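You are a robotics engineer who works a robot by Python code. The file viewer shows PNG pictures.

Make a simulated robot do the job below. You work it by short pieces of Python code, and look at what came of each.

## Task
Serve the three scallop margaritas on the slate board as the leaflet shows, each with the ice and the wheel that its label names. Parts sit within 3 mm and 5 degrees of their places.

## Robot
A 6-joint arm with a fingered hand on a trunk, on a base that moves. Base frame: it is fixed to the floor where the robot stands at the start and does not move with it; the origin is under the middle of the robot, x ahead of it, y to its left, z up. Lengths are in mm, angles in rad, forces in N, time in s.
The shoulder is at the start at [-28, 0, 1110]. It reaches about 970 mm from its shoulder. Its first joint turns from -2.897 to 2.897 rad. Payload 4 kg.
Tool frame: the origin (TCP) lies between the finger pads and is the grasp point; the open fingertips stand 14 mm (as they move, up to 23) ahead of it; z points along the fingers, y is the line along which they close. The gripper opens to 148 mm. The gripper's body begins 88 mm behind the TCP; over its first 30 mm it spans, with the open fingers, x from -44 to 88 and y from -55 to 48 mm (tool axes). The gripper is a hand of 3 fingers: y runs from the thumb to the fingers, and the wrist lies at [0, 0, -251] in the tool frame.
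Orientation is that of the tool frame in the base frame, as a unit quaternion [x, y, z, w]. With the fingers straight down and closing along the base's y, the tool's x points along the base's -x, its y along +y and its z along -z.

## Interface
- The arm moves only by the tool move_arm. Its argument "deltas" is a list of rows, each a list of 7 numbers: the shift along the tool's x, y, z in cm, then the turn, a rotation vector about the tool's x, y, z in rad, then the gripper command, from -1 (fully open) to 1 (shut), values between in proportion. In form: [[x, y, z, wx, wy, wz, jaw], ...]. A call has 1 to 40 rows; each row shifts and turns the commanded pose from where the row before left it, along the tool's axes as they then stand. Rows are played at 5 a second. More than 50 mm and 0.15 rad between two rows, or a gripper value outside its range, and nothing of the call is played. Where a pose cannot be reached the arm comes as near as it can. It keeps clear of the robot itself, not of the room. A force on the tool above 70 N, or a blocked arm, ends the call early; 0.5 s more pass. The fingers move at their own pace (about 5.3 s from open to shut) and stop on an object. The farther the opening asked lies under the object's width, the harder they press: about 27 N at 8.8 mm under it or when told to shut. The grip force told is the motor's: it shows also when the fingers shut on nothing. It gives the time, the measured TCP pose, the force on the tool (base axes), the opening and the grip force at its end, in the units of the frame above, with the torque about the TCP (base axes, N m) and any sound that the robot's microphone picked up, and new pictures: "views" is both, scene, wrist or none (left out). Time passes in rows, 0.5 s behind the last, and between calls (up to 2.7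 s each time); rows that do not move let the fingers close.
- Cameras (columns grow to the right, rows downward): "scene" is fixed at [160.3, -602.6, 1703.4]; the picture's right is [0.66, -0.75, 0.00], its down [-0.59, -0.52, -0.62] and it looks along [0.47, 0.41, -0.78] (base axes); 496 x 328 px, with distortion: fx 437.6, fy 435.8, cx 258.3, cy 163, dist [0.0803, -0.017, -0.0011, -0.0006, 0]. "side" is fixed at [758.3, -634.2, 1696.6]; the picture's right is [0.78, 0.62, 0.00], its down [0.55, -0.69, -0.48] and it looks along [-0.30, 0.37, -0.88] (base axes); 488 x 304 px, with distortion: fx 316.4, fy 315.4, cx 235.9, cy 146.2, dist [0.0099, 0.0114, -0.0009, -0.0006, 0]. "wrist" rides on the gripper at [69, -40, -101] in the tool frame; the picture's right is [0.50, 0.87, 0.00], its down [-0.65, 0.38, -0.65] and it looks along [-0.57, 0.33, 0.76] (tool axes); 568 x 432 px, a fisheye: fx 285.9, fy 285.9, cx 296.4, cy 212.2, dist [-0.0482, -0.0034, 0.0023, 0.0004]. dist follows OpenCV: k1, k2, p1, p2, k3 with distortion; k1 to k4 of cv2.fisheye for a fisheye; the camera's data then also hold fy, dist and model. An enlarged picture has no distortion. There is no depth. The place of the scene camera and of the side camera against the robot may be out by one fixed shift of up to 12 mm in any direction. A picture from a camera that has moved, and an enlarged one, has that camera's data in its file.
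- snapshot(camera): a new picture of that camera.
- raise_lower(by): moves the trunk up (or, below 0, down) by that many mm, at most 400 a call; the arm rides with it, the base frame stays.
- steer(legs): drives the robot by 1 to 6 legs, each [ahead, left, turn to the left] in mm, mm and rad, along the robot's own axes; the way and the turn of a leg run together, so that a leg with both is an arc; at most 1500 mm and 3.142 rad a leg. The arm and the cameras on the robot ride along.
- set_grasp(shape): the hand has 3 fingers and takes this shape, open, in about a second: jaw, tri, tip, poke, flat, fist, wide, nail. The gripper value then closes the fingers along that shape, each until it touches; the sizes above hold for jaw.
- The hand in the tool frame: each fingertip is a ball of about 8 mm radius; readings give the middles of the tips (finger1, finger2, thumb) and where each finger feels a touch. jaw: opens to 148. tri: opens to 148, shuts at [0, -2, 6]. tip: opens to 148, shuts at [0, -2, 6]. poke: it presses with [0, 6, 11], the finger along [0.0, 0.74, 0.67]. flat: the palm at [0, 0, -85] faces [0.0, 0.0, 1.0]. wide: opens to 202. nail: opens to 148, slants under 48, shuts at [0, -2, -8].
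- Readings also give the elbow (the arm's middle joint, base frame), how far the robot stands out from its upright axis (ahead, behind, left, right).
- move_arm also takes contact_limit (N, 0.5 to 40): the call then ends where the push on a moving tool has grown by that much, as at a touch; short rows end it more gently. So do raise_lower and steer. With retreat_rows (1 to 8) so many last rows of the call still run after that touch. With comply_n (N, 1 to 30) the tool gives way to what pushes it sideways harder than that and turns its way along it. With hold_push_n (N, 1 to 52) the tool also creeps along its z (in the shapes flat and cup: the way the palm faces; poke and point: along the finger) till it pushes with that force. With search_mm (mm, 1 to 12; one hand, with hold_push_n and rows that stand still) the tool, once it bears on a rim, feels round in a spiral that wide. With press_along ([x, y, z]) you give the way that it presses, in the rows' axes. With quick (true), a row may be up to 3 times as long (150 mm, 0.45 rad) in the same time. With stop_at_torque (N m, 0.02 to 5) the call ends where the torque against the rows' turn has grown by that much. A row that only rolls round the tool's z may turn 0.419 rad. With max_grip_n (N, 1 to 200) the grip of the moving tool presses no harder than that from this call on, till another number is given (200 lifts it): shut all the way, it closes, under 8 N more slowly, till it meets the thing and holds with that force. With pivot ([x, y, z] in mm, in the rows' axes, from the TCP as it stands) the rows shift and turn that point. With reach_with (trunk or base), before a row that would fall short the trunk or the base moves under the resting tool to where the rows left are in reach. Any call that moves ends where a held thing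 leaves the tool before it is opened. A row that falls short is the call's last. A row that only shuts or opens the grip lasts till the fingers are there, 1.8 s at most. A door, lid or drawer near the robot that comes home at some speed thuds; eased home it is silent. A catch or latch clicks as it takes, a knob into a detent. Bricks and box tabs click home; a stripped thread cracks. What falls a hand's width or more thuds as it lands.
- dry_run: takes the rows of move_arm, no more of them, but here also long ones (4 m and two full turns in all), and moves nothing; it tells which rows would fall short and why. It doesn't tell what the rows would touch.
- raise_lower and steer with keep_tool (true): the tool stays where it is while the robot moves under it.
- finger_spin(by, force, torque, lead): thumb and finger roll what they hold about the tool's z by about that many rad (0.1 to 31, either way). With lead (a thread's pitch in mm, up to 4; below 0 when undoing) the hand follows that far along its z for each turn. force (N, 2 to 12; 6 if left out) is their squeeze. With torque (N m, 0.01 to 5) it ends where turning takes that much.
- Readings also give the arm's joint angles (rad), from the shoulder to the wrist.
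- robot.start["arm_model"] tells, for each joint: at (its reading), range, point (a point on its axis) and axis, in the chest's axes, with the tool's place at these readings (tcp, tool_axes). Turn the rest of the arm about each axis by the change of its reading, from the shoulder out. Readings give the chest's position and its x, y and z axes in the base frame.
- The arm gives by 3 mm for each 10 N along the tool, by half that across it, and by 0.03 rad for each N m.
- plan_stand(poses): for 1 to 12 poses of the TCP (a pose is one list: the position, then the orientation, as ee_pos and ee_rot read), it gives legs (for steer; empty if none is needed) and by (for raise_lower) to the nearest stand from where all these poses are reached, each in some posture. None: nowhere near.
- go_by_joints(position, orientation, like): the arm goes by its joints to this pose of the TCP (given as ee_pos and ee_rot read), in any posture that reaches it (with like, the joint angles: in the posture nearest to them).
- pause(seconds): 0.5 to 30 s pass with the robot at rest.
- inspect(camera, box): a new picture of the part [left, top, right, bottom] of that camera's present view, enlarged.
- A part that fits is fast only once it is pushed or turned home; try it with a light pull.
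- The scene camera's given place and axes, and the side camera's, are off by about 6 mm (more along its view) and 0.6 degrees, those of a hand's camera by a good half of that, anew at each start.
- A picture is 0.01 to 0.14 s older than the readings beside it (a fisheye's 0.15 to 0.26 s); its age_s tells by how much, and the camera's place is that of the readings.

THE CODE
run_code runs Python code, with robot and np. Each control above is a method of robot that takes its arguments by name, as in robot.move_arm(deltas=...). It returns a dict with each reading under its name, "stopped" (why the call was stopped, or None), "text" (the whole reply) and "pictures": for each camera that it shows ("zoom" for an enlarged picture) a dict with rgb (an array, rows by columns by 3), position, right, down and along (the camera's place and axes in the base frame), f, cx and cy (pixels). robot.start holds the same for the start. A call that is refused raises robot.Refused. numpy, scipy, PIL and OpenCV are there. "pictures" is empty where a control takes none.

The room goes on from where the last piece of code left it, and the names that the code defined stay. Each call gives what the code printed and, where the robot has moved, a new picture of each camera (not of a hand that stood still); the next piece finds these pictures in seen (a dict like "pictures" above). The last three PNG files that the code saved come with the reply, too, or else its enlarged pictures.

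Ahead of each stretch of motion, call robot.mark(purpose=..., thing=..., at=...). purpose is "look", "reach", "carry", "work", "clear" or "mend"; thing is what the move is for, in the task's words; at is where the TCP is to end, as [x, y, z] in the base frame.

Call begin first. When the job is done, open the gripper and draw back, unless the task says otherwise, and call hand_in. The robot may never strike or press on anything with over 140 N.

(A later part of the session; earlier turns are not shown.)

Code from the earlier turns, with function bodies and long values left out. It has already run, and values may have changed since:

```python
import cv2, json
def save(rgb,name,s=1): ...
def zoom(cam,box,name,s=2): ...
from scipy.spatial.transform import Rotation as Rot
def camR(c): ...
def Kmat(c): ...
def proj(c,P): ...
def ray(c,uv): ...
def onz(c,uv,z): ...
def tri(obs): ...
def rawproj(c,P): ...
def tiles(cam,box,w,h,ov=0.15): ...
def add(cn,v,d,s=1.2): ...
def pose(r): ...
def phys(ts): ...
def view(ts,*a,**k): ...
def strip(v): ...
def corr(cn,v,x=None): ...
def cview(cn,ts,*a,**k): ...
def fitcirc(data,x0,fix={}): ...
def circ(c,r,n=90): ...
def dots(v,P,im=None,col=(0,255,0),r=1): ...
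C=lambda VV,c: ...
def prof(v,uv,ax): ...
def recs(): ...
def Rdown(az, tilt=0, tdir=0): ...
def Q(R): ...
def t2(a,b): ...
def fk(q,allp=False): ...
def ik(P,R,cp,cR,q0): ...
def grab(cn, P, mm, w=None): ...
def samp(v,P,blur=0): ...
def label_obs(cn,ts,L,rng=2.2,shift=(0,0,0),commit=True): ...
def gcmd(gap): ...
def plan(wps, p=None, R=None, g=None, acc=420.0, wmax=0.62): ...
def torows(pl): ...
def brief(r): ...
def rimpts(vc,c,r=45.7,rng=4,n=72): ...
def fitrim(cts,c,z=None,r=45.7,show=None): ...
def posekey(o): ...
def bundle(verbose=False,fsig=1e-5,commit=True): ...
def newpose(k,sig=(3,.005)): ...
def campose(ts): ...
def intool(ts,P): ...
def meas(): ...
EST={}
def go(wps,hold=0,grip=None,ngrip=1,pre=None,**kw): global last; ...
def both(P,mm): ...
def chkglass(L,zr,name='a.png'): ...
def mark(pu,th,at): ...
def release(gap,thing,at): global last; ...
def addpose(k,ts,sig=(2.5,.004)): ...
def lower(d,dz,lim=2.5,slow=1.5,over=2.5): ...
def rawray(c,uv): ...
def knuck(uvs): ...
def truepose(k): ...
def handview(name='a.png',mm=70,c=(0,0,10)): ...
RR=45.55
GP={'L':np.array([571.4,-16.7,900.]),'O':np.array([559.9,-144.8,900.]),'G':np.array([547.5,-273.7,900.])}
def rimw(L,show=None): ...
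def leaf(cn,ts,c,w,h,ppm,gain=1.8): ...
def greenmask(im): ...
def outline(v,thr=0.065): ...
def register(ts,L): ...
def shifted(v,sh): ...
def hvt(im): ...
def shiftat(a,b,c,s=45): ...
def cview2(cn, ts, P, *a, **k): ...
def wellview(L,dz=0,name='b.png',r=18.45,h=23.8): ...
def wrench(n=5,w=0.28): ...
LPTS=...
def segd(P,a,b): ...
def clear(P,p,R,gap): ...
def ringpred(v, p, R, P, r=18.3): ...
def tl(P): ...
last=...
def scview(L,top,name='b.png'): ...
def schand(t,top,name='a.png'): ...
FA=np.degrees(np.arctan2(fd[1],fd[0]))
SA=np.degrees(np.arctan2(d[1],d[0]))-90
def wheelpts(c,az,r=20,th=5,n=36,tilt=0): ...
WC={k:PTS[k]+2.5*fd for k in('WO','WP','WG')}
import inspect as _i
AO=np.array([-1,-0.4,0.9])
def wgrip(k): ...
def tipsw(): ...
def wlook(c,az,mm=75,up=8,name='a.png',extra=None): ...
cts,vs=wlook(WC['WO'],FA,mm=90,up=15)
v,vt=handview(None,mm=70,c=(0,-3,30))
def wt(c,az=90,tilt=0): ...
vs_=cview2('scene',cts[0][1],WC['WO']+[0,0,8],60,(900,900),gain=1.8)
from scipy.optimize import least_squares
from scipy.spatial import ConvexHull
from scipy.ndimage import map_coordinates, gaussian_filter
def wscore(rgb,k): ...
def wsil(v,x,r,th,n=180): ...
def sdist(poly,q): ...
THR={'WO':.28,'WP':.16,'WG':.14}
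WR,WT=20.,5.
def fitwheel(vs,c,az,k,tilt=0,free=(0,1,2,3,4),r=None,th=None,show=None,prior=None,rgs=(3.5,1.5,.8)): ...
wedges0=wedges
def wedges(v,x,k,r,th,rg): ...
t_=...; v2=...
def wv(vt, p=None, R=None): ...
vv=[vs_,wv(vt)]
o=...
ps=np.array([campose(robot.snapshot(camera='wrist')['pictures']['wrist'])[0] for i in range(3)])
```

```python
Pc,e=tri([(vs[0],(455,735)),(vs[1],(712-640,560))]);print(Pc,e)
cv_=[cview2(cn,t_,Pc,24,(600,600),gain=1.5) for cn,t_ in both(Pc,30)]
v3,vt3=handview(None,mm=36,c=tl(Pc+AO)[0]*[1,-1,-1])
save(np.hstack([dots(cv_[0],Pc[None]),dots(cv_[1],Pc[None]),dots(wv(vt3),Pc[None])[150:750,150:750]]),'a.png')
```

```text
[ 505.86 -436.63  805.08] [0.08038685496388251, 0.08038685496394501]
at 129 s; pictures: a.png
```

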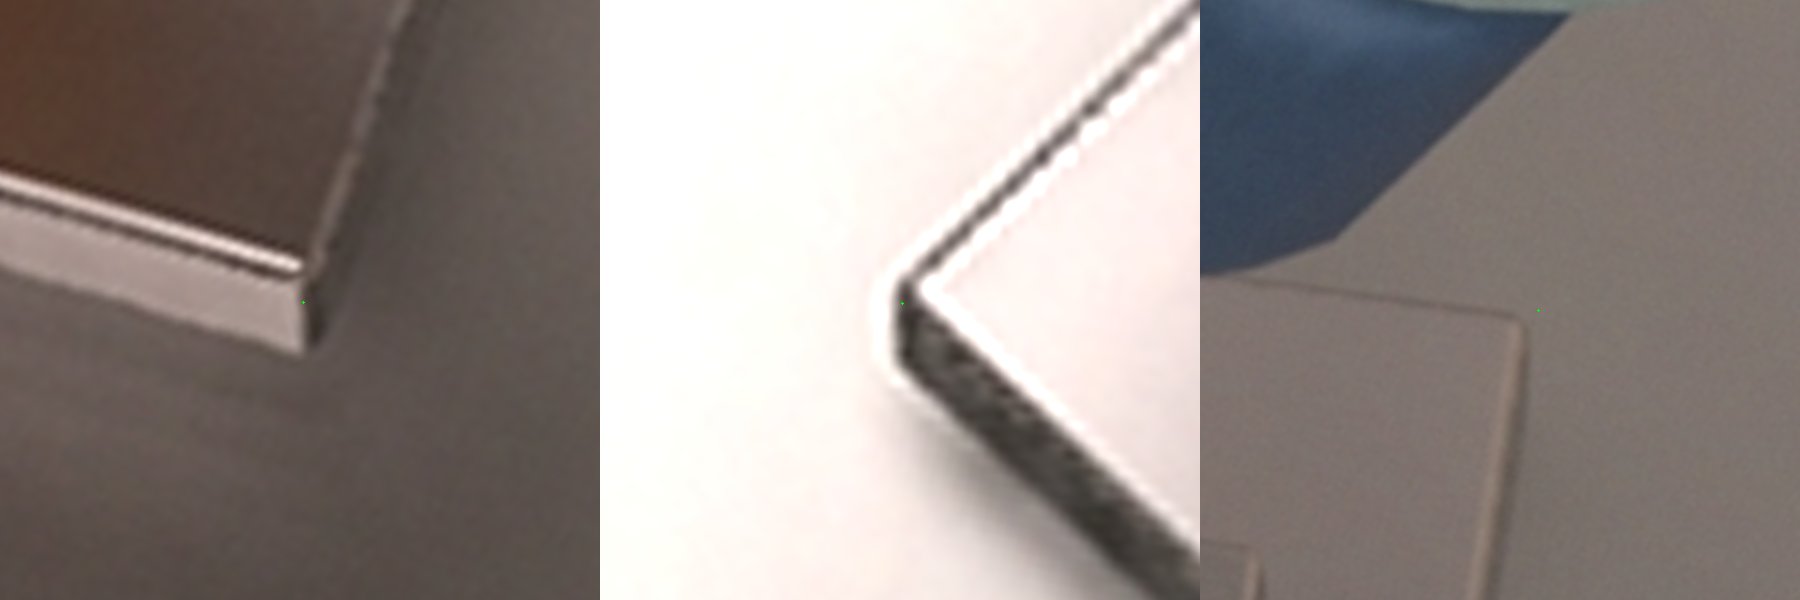

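```python
pg=EST['p']+EST['R']@np.array([0.9,-0.25,0])-[0,0,26.2];print(pg)
mark("reach","orange wheel",pg)
go([dict(p=pg+[0,0,18],R=Rdown(6.6),v=25,b=4),dict(p=pg,v=25)],contact_limit=3)
print(last.get('touch'))
def wmeas(k,c=(0,-3.6,16),name='a.png',free=(0,1,2,3,4),r=19.6,th=5.18,show=True):
    v,vt=handview(None,mm=60,c=(0,-3,c[2]))
    o=fitwheel([vt],np.array(c,float)*[1,-1,-1],90,k,free=(0,1),r=r,th=th,rgs=(3.,1.5,.9))
    o=fitwheel([vt],o[0][:3],90,k,free=free,r=r,th=th,rgs=(.9,.6,.4),show=name,prior=(5,5,5,5,5))
    print('in hand (x,-y,-z)',o);return vt,o[0]
vt,xw=wmeas('WO')
cts,vs=wlook(WC['WO'],FA,mm=70,up=5,name='b.png')
```

```text
[ 527.39 -403.88  855.54]
t 130.7 pos [ 528.1 -404.6  857.4] az 6.65 z [0.0013, 0.0015, -1.0] F [0.8, -0.7, 0.5] M [0.0, -0.01, -0.03] gap 22.5 grip 0.1 stopped stopped in row 6: the force on the tool changed by as much as was asked; the commanded pose now lies on the row's line, as far along as the tool got
   tips [[15.8, 9.2, 6.4], [-16.5, 10.6, 5.2], [0.4, -18.4, 5.6]] q [0.485, 0.454, 0.0, 2.108, 0.159, 0.457, -0.742] chest [123.1, -210.3, 1115.2]
    {'touch': [None, None, [-1.3, -21.1, 14.5]], "joints allow a turn about the tool's z of": [3.665, -2.269], 'stopped in row 6': "the force on the tool changed by as much as was asked; the commanded pose now lies on the row's line, as far along as the tool got"}
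   rows 6 err [ 0.54 -0.28  1.85] [ 0.11 -0.07  0.11]
[None, None, [-1.3, -21.1, 14.5]]
in hand (x,-y,-z) (array([  0.4 ,   3.91, -14.53,  89.97,   0.11,  19.6 ,   5.18]), 0.013, [82])
at 131 s; pictures: scene, wrist, side, a.png, b.png
```

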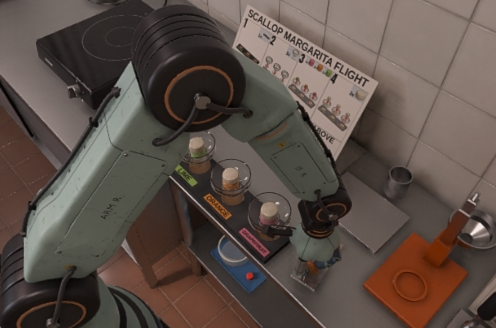

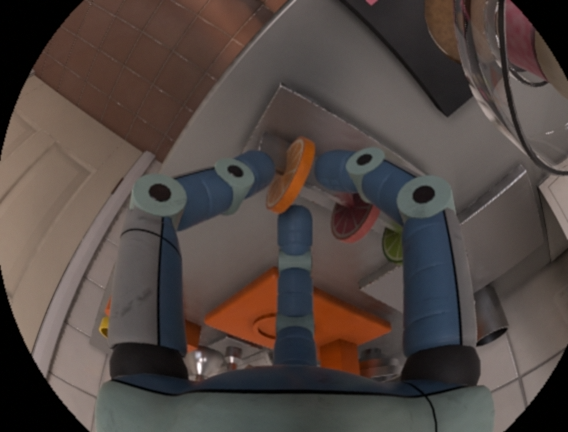

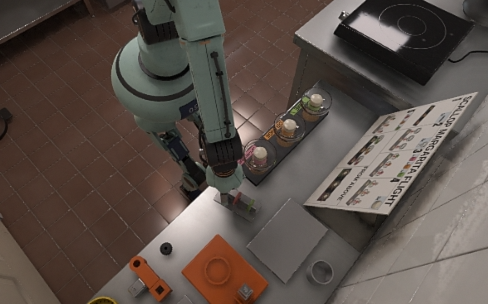

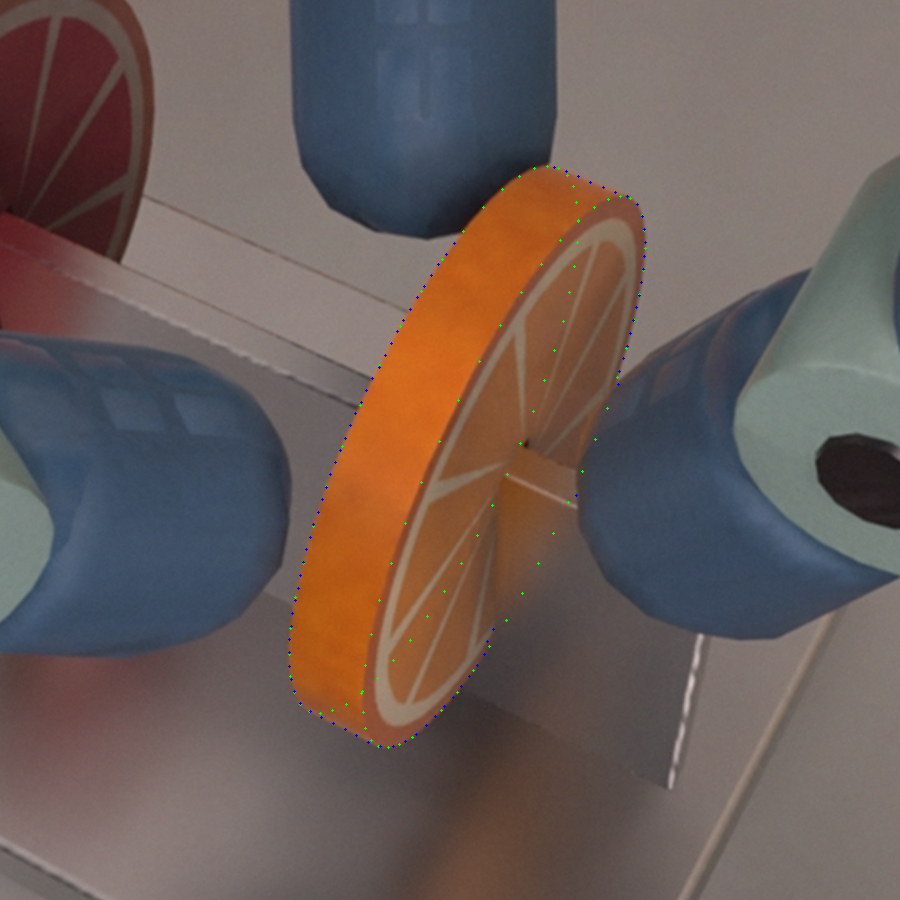

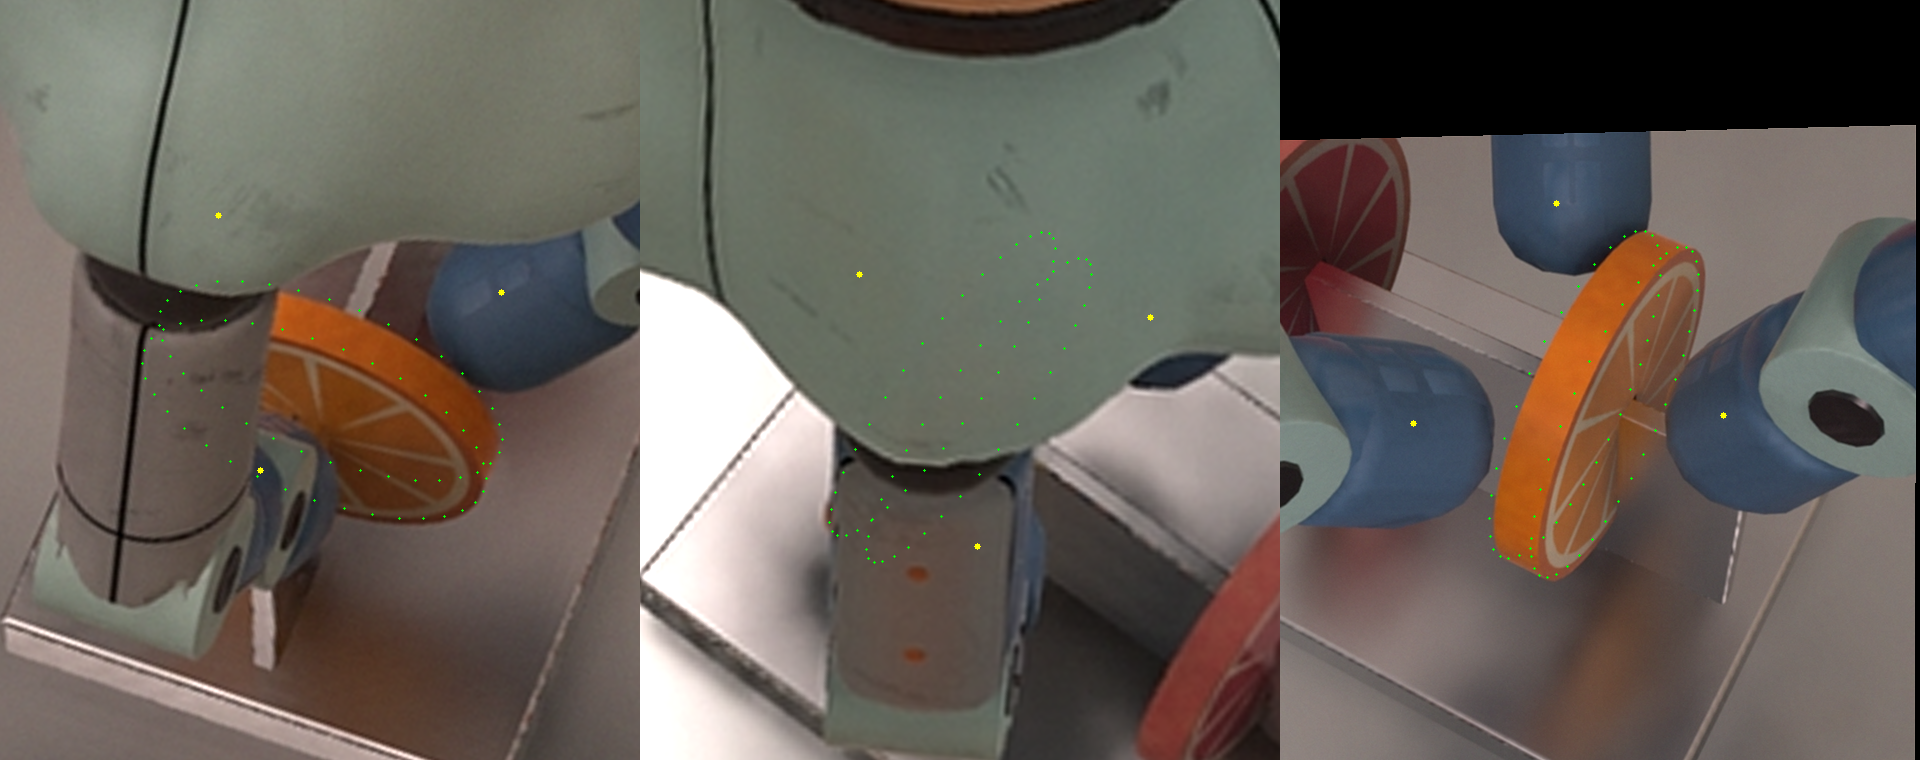

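```python
pg=EST['p']+[0,0,1.8]
mark("reach","orange wheel",pg)
go([dict(p=pg,v=20)],grip=1,ngrip=2,max_grip_n=4)
print(last.get('touch'))
vt,xw=wmeas('WO')
```

```text
t 132.2 pos [ 529.3 -404.   859.1] az 6.65 z [-0.0002, 0.0028, -1.0] F [0.5, 0.5, 1.2] M [0.01, -0.01, -0.02] gap 2.6 grip 4.1 stopped None
   tips [[7.1, 6.4, 5.8], [-5.3, 4.7, 6.7], [-0.6, -11.8, 6.7]] q [0.483, 0.45, 0.0, 2.107, 0.159, 0.463, -0.738] chest [123.1, -210.2, 1115.2]
    {'mean force': [0.15, 0.47, 0.17], 'touch': [[3.9, 2.8, 6.2], [-3.9, 2.3, 5.5], [-0.4, -6.1, 6.4]], "joints allow a turn about the tool's z of": [3.665, -2.269]}
   rows 3 err [ 0.8  -0.37 -0.83] [ 0.1  -0.06  0.02]
[[3.9, 2.8, 6.2], [-3.9, 2.3, 5.5], [-0.4, -6.1, 6.4]]
in hand (x,-y,-z) (array([ -0.56,   3.59, -16.  ,  88.21,   2.99,  19.6 ,   5.18]), 0.012, [41])
at 132 s; pictures: scene, wrist, side, a.png
```

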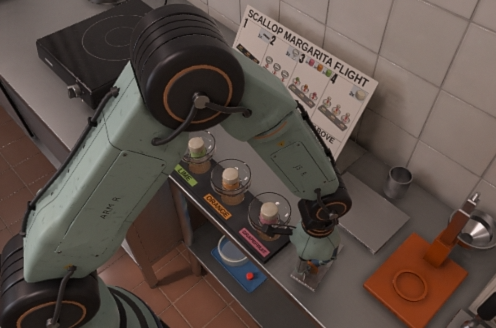

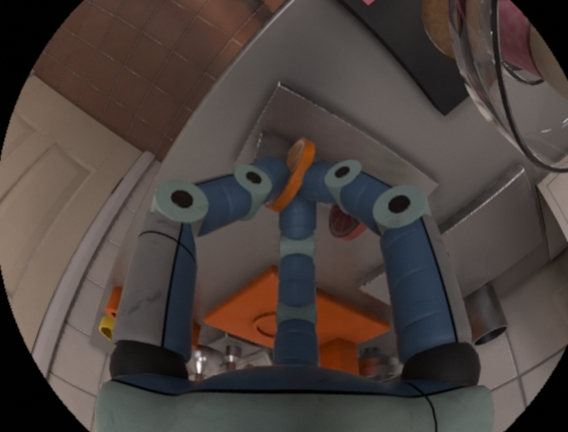

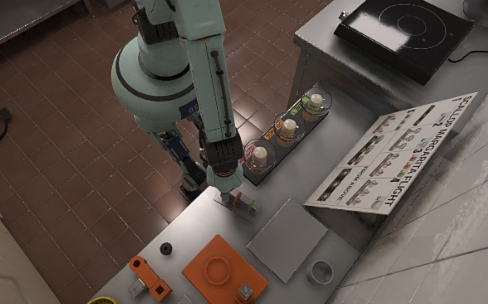

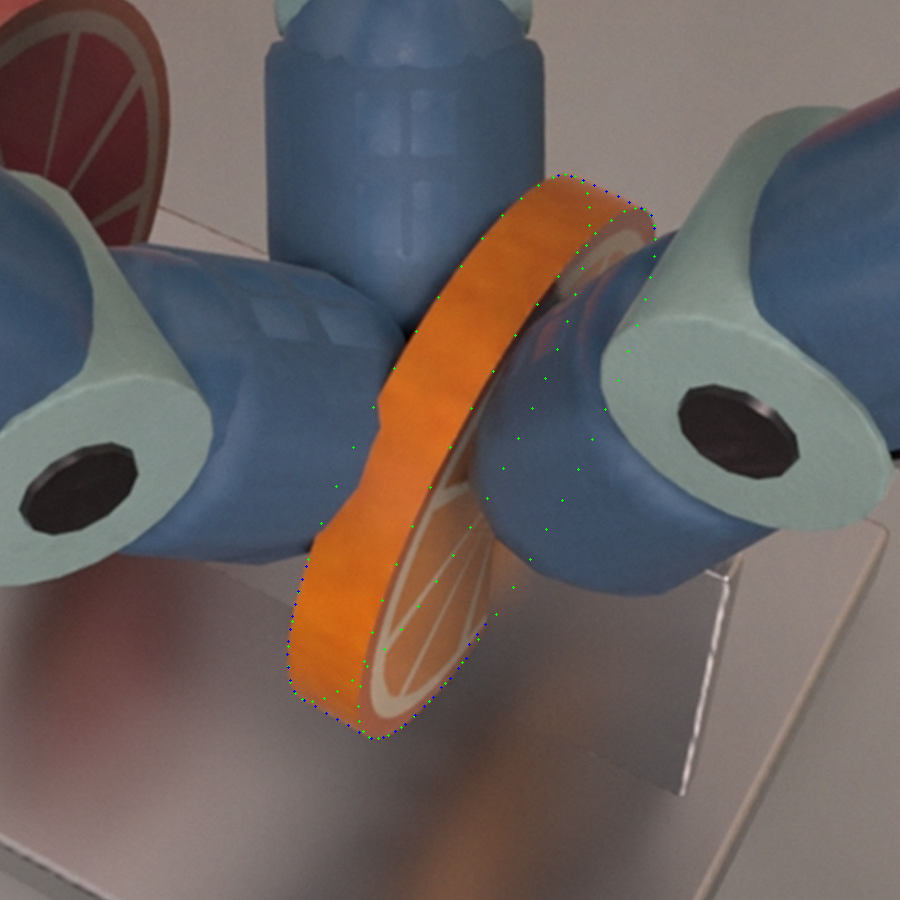

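```python
sd=np.array([np.sin(np.radians(SA)),-np.cos(np.radians(SA)),0]);sn=np.array([np.cos(np.radians(SA)),np.sin(np.radians(SA)),0]);print(sd)
def wtar(L): return GP[L]+sd*RR
mark("carry","orange wheel",wtar('O')+sn*3.6+[0,0,16]+AO)
p=EST['p'].copy()
go([dict(p=p+[0,0,22],v=40,b=0),dict(p=p+[0,0,45],v=90)])
print(last.get('touch'))
vt,xw=wmeas('WO')
```

```text
[-0.09 -1.    0.  ]
t 133.8 pos [ 527.4 -404.2  903.5] az 6.65 z [0.0013, 0.0015, -1.0] F [0.8, 0.2, -0.7] M [-0.03, -0.03, 0.02] gap 3.3 grip 4.0 stopped None
   tips [[5.6, 6.5, 6.5], [-7.0, 5.2, 6.8], [0.0, -11.9, 6.1]] q [0.49, 0.346, 0.0, 2.101, 0.133, 0.571, -0.716] chest [123.1, -210.3, 1115.2]
    {'touch': [[4.9, 1.0, 6.1], [-5.4, 0.4, 6.3], [1.1, -5.9, 6.0]], "joints allow a turn about the tool's z of": [3.665, -2.269]}
   rows 6 err [-0.78  0.18 -0.27] [-0.   -0.01  0.03]
[[4.9, 1.0, 6.1], [-5.4, 0.4, 6.3], [1.1, -5.9, 6.0]]
in hand (x,-y,-z) (array([ -1.17,   3.79, -15.85,  87.28,   2.8 ,  19.6 ,   5.18]), 0.006, [44])
at 134 s; pictures: scene, wrist, side, a.png
```

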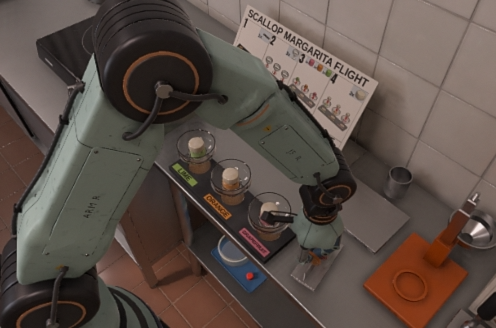

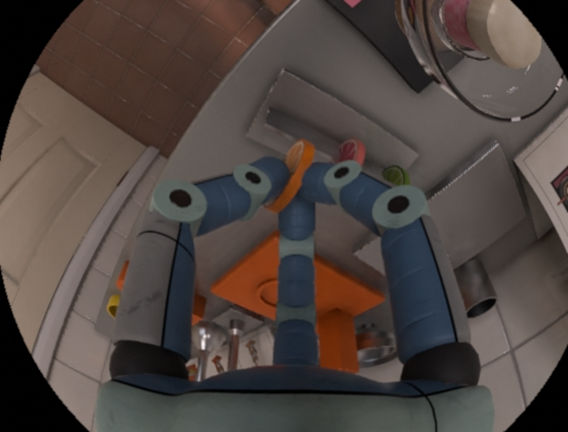

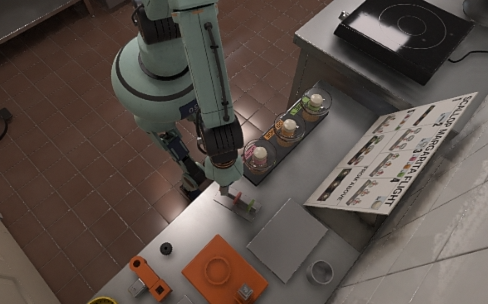

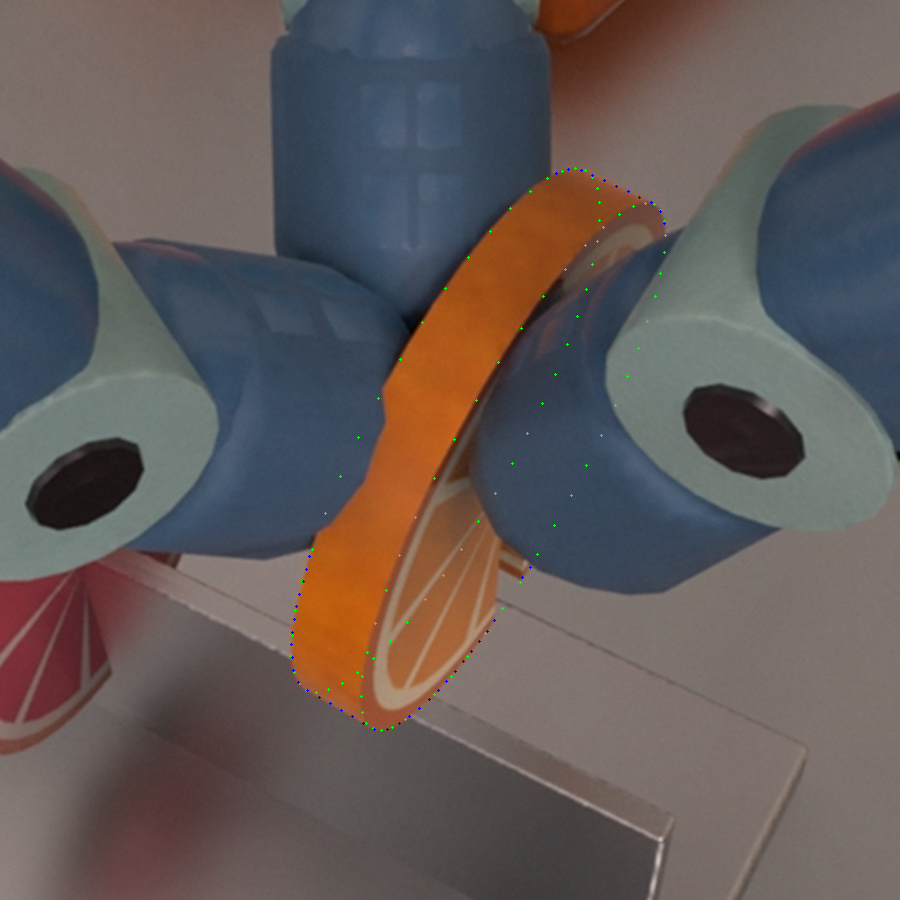

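```python
def wframe(x,roll=0):
    a=np.radians(x[3]);nn=np.array([np.cos(a),np.sin(a),0]);u=np.array([-np.sin(a),np.cos(a),0]);w=np.array([0,0,1.]);tt=np.radians(x[4])
    nn,w=nn*np.cos(tt)-w*np.sin(tt),w*np.cos(tt)+nn*np.sin(tt)
    return np.c_[nn,u,w]@Rot.from_rotvec([np.radians(roll),0,0]).as_matrix()
def onface(v,x,uv,side=1):
    W=wframe(x);o,d=ray(v,uv);c=x[:3]+W[:,0]*side*x[6]/2
    P=o+d*((c-o)@W[:,0])/(d@W[:,0]);return (W.T@(P-c))[1:]
def slotpts(x,roll=0,w=4.1,top=0.,sides=(1,)):
    W=wframe(x,roll);return np.array([x[:3]+W@[s*x[6]/2,e*w/2,z] for s in sides for e in(-1,1) for z in np.linspace(-19.5,top,14)])
W=wframe(xw);m=xw[:3]+W@[2.6,0,-15]
v4,vt4=handview(None,mm=22,c=m*[1,-1,-1]);save(dots(vt4,slotpts(xw),r=2),'a.png')
print(onface(vt,xw,(495,612)),onface(vt,xw,(520,577)),onface(vt,xw,(500,545)))
cw=EST['p']-AO+EST['R']@(xw[:3]*[1,-1,-1])
cts,vs=wlook(cw,FA-2.7,mm=60,up=0,name='b.png')
```

```text
[ -1.23 -18.24] [  2.44 -18.53] [-1.78 -7.4 ]
at 134 s; pictures: a.png, b.png
```

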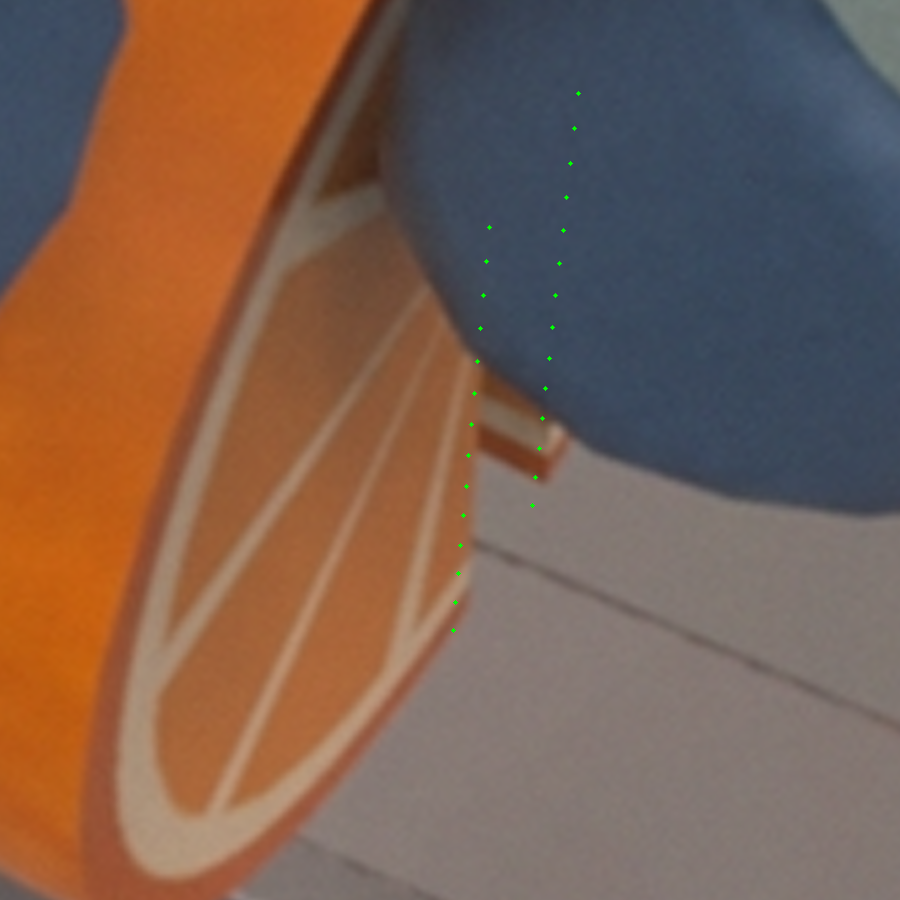

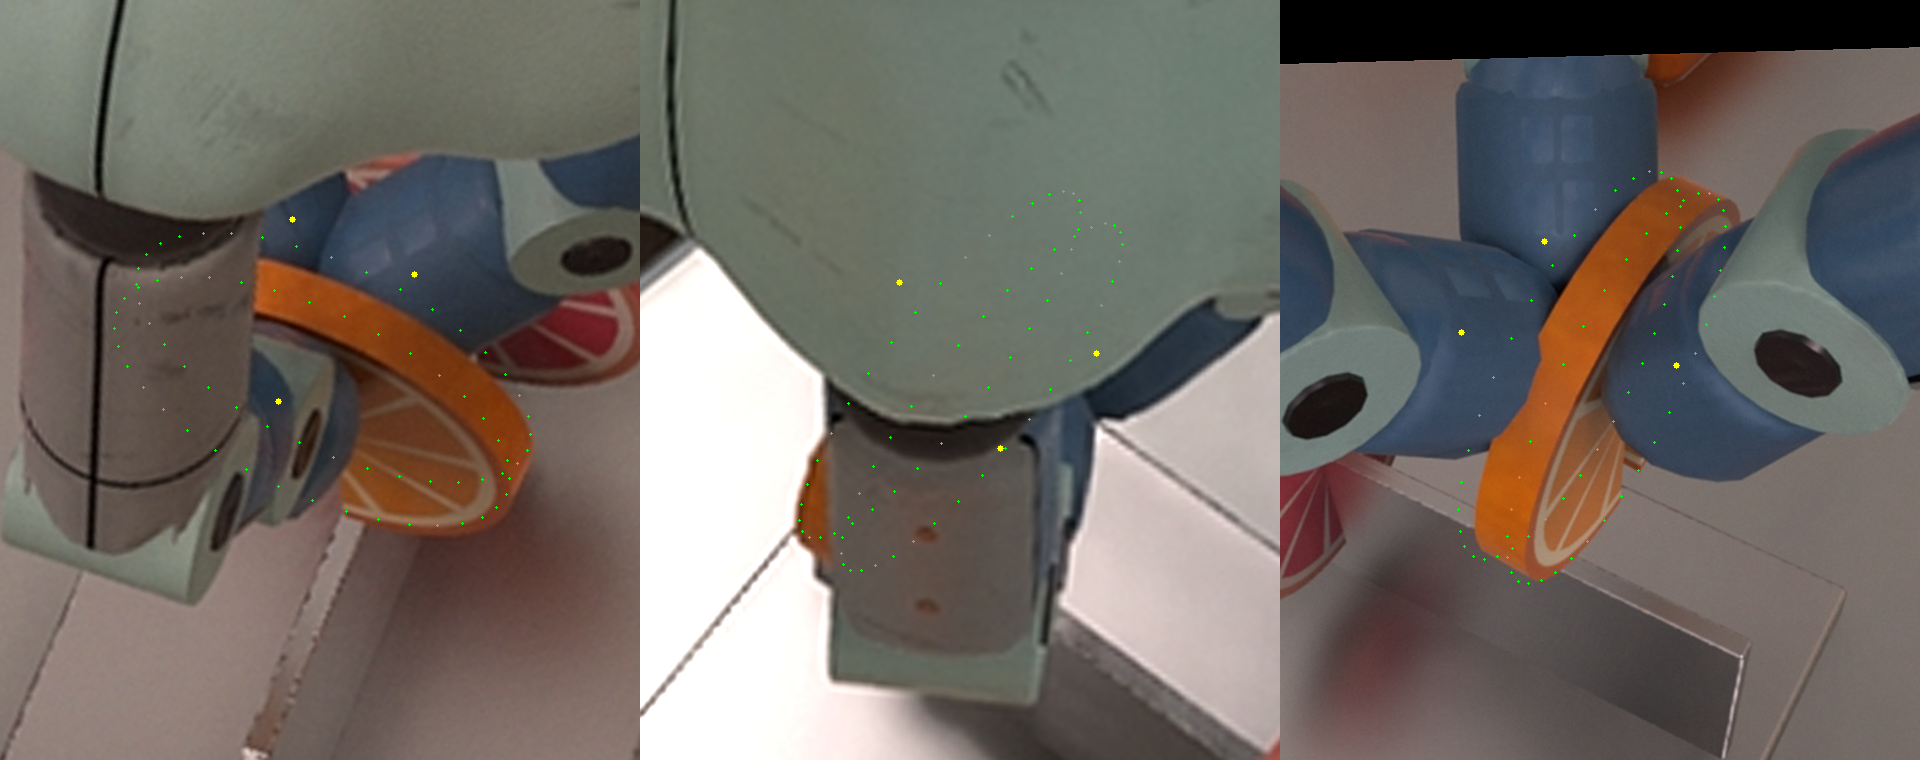

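```python
a_,b_,c_=onface(vt4,xw,(468,597)),onface(vt4,xw,(546,484)),onface(vt4,xw,(483,362));print(a_,b_,c_)
roll=np.degrees(np.arctan2((a_[0]+b_[0])/2,19.4));print(roll)
D3=np.diag([1,-1,-1.])
def wpose(x,roll,c):
    Wd=np.c_[-sn,np.cross([0,0,1.],-sn),[0,0,1.]];F=Wd@wframe(x,roll).T
    return np.array(c)+AO-F@x[:3],F@D3
pt,Rt=wpose(xw,roll,wtar('O')+[0,0,19.6+4]);print(pt,Rt, np.degrees(np.arctan2(Rt[1,1],Rt[0,1])))
print(clear(LPTS,pt,Rt,10),clear(LPTS,pt-[0,0,25],Rt,25))
p=EST['p'].copy()
wps=[dict(p=[p[0]+2,p[1]+8,956],v=150,b=30),dict(p=[pt[0],pt[1],956],R=Rt,v=170,b=14),dict(p=pt,v=45)]
pl=plan(wps,EST['p'],EST['R']);print(np.round(pl[0],0));print(robot.dry_run(deltas=torows(pl))['text'][:300])
```

```text
[ -1.32 -18.95] [  2.76 -19.5 ] [-1.71 -6.57]
2.130639567338888
[ 559.16 -190.57  940.09] [[ 0.04  1.   -0.05]
 [ 1.   -0.04  0.04]
 [ 0.04 -0.05 -1.  ]] -2.4491839164979465
{'f1': 196.0, 'f1L': 197.6, 'f2': 194.3, 'f2L': 191.4, 'th': 212.1, 'thL': 220.0, 'box': 206.9, 'cyl': 209.2, 'wrist': 245.0, 'cam': 282.7} {'f1': 181.2, 'f1L': 183.6, 'f2': 178.1, 'f2L': 175.2, 'th': 206.3, 'thL': 214.2, 'box': 194.4, 'cyl': 196.6, 'wrist': 232.4, 'cam': 270.4}
[[ 528. -404.  904.]
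 [ 528. -403.  912.]
 [ 529. -399.  934.]
 [ 532. -380.  954.]
 [ 537. -347.  956.]
 [ 541. -315.  956.]
 [ 546. -283.  956.]
 [ 551. -250.  956.]
 [ 555. -221.  956.]
 [ 557. -203.  956.]
 [ 559. -194.  953.]
 [ 559. -191.  945.]
 [ 559. -191.  940.]]
every row is in reach
fingertips at the last pose, as now bent (base frame): [[565.0, -185.0, 934.0], [564.0, -198.0, 933.0], [547.0, -190.0, 934.0]]
at 134 s; pictures: scene, wrist, side
```

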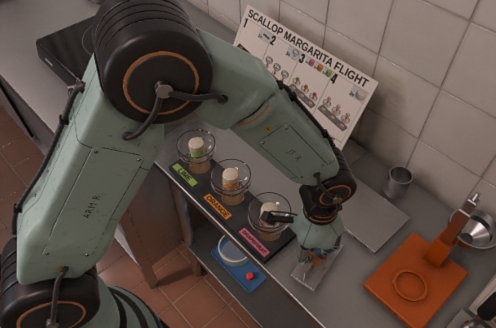

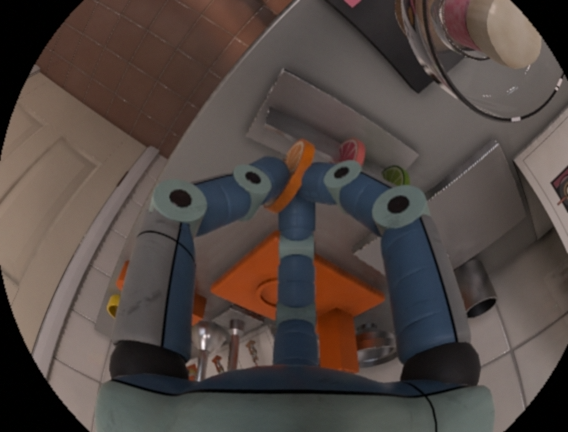

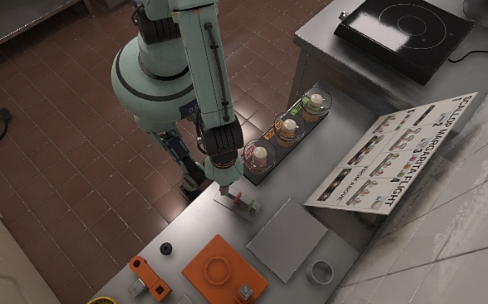

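```python
go(wps,hold=1)
print(last.get('touch'))
vt,xw=wmeas('WO',c=xw[:3]*[1,-1,-1])
ts,rim,rt=rimw('O',show='c.png')
cw=EST['p']-AO+EST['R']@(xw[:3]*[1,-1,-1])
cts,vs=wlook(cw,SA,mm=70,up=-8,name='b.png',extra=circ(GP['O'],RR,120))
```

```text
t 136.6 pos [ 557.6 -191.3  938.6] az -2.47 z [-0.0416, 0.0377, -0.9984] F [0.4, -0.4, -0.1] M [-0.02, -0.02, -0.01] gap 4.0 grip 4.0 stopped None
   tips [[6.1, 6.5, 5.4], [-7.0, 5.2, 6.8], [0.0, -11.9, 6.1]] q [-0.023, 0.244, 0.0, 2.1, 0.058, 0.695, 0.021] chest [123.2, -210.3, 1115.2]
    {'touch': [[4.1, 0.8, 6.5], [-4.1, 0.5, 5.9], [-0.1, -6.2, 6.1]], "joints allow a turn about the tool's z of": [2.967, -2.967]}
   rows 13 err [-0.95 -0.47 -0.83] [-0.22 -0.15  0.03]
[[4.1, 0.8, 6.5], [-4.1, 0.5, 5.9], [-0.1, -6.2, 6.1]]
in hand (x,-y,-z) (array([ -0.2 ,   2.84, -14.38,  90.94,   2.5 ,  19.6 ,   5.18]), 0.08, [41])
rim (array([ 559.58, -145.78,  900.58,   45.55]), 0.25, [36]) in tool [43.55  0.67 40.92]
at 137 s; pictures: scene, wrist, side, a.png, c.png, b.png
```

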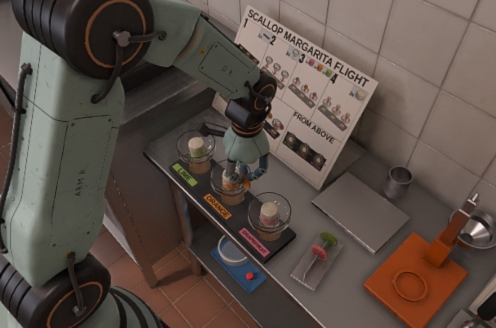

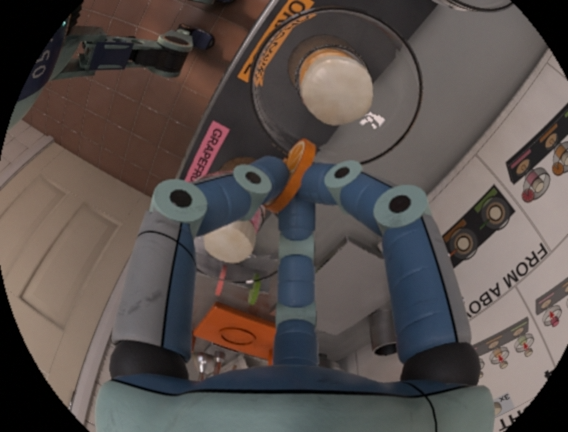

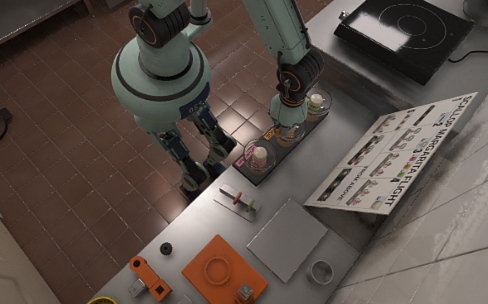

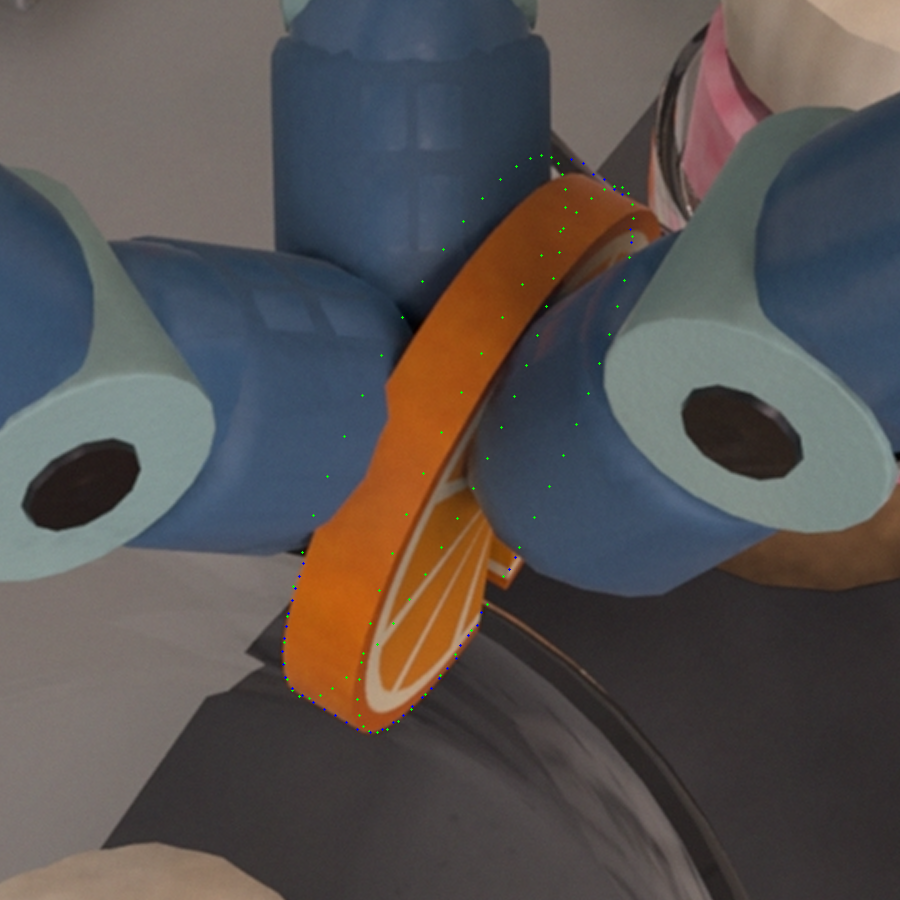

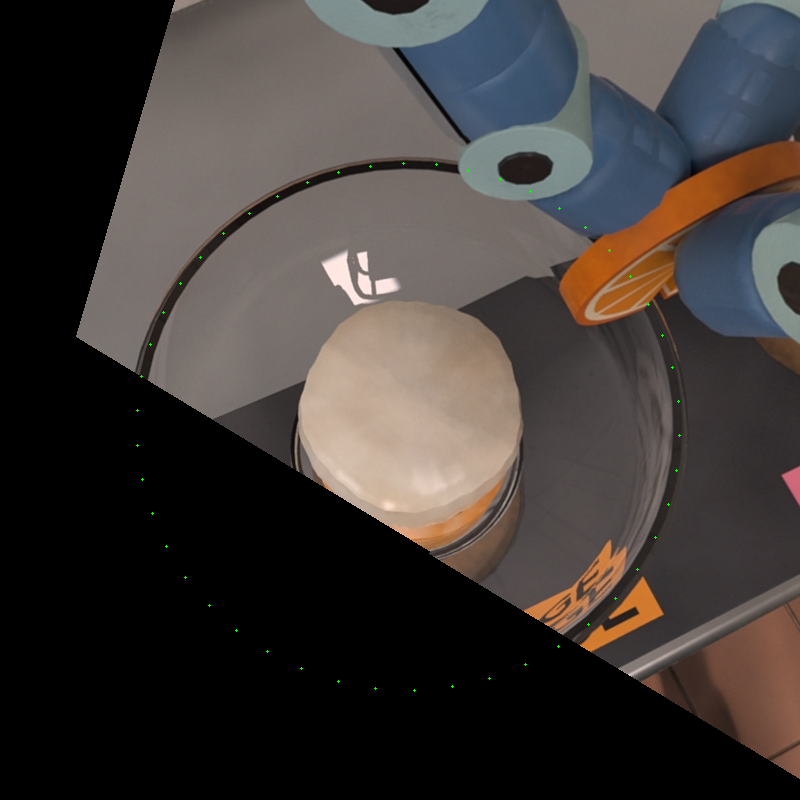

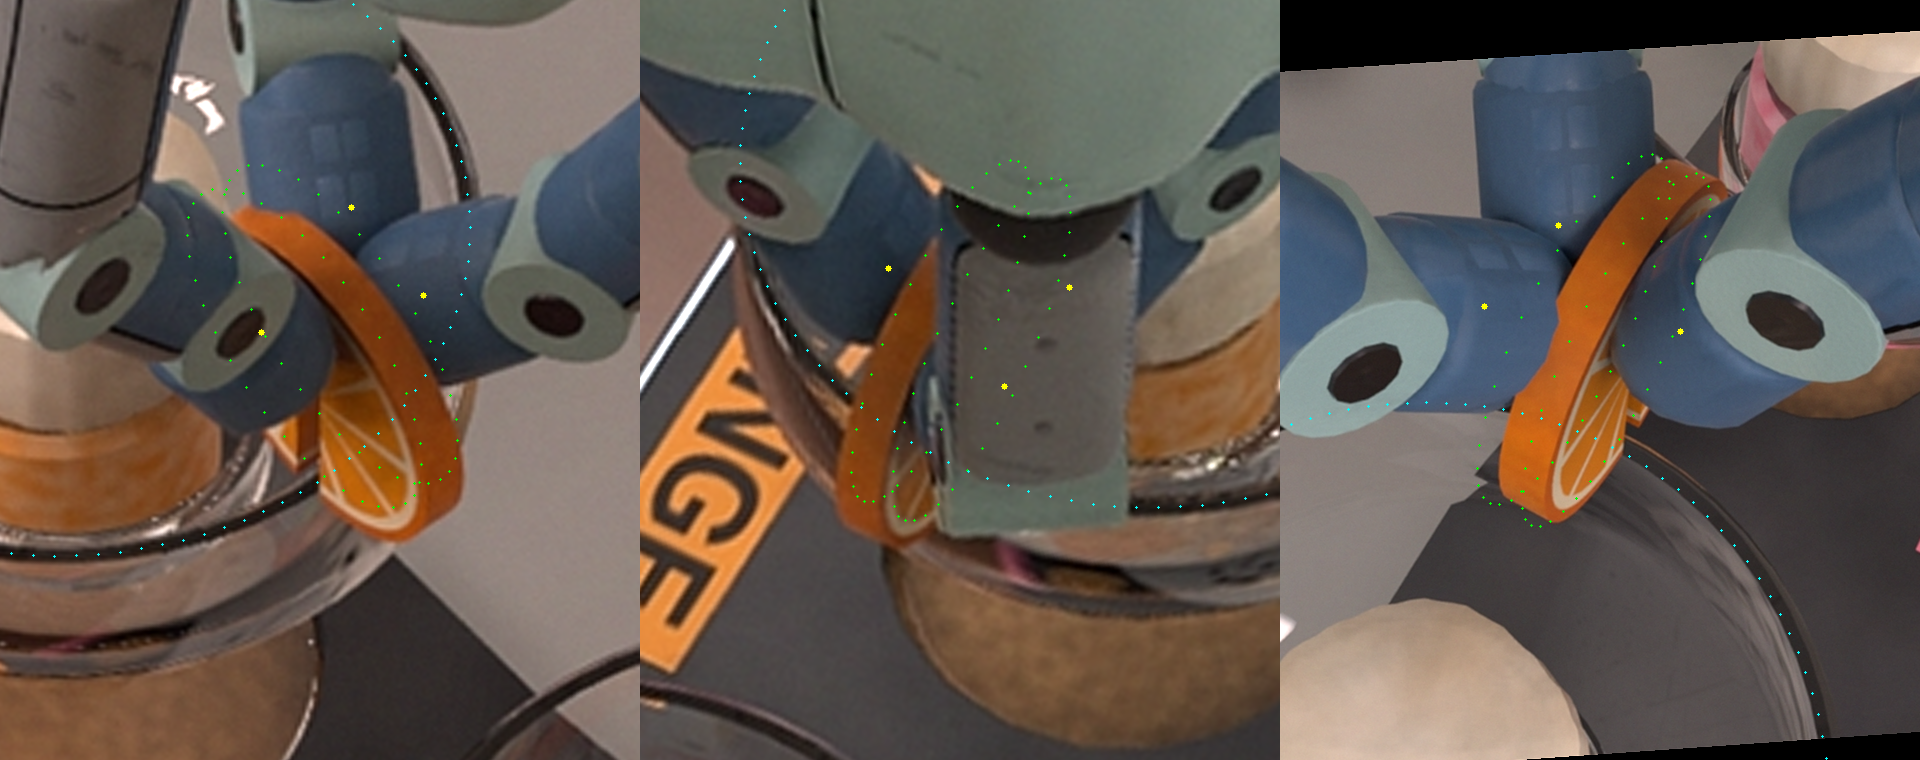

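```python
src=_i.getsource(wedges).replace("(c[:,2]>c[:,0]*1.08).any() or c[-1,1]>c[-1,0]+2","c[0,2]>c[0,0]*0.9")
exec(src)
def wmeas(k,x0=None,name='a.png',free=(0,1,2,3,4),r=19.6,th=5.18):
    x0=np.array([0,3.7,-16,89,2]) if x0 is None else x0
    v,vt=handview(None,mm=60,c=(0,-3,-x0[2]))
    o=fitwheel([vt],x0[:3],x0[3],k,tilt=x0[4],free=(0,1,3),r=r,th=th,rgs=(.99,.9))
    o=fitwheel([vt],o[0][:3],o[0][3],k,tilt=x0[4],free=free,r=r,th=th,rgs=(.9,.6,.4,.3),show=name,prior=(5,5,5,15,15))
    print('in hand (x,-y,-z)',o);return vt,o[0]
vt,xw=wmeas('WO',np.array([-1.17,3.79,-15.85,87.28,4]))
def rimw2(L,show=None):
    ts=tiles('wrist',[225,0,445,215],130,130);o=fitrim([('wrist',ts)],GP[L],r=RR,show=show);t=intool(ts,o[0]);print('rim',o,'in tool',t);return ts,o[0][:3],t
ts,rim,rt=rimw2('O',show='c.png')
ctr=both(GP['O'],130);o=fitrim(ctr,GP['O'],r=RR,z=899.9);print(o,GP['O']);print(fitrim(ctr,GP['O'],r=RR))
ph=GP['O']-EST['R']@rt;print('TCP by rim',ph,EST['p']-AO)
def toworld(x,p,R):
    F=R@D3;n=F@wframe(x)[:,0];return np.r_[p+F@x[:3],np.degrees(np.arctan2(n[1],n[0])),-np.degrees(np.arcsin(n[2])),x[5:]]
xq=toworld(xw,ph,EST['R']);print(xq,wtar('O'))
vv=[cview2(cn,t_,xq[:3],60,(900,900),gain=1.6) for cn,t_ in both(xq[:3],70)]
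o=fitwheel(vv,xq[:3],xq[3],'WO',tilt=xq[4],free=(0,1,2),r=19.6,th=5.18,rgs=(2.5,.99,.9));print(o)
o=fitwheel(vv,o[0][:3],xq[3],'WO',tilt=xq[4],free=(0,1,2,3,4,5,6),r=19.6,th=5.18,rgs=(.9,.6,.4),show='b.png');print(o)
```

```text
in hand (x,-y,-z) (array([ -0.39,   3.72, -15.03,  87.14,   4.16,  19.6 ,   5.18]), 0.028, [69])
rim (array([ 559.6 , -145.81,  900.66,   45.55]), 0.34, [62]) in tool [43.52  0.68 40.84]
(array([ 559.71, -145.12,  899.9 ,   45.55]), 0.31, [51, 33]) [ 559.79 -145.16  899.9 ]
(array([ 559.66, -145.3 ,  900.22,   45.55]), 0.3, [51, 33])
TCP by rim [ 558.99 -190.22  939.04] [ 559.82 -190.33  938.9 ]
[ 554.59 -189.85  924.2   174.54    1.41   19.6     5.18] [ 555.6  -190.52  899.9 ]
(array([ 555.41, -192.22,  921.35,  174.54,    1.41,   19.6 ,    5.18]), 0.11, [84, 60])
(array([ 555.46, -192.06,  921.38,  174.49,    1.54,   19.76,    5.05]), 0.056, [75, 52])
at 137 s; pictures: a.png, c.png, b.png
```

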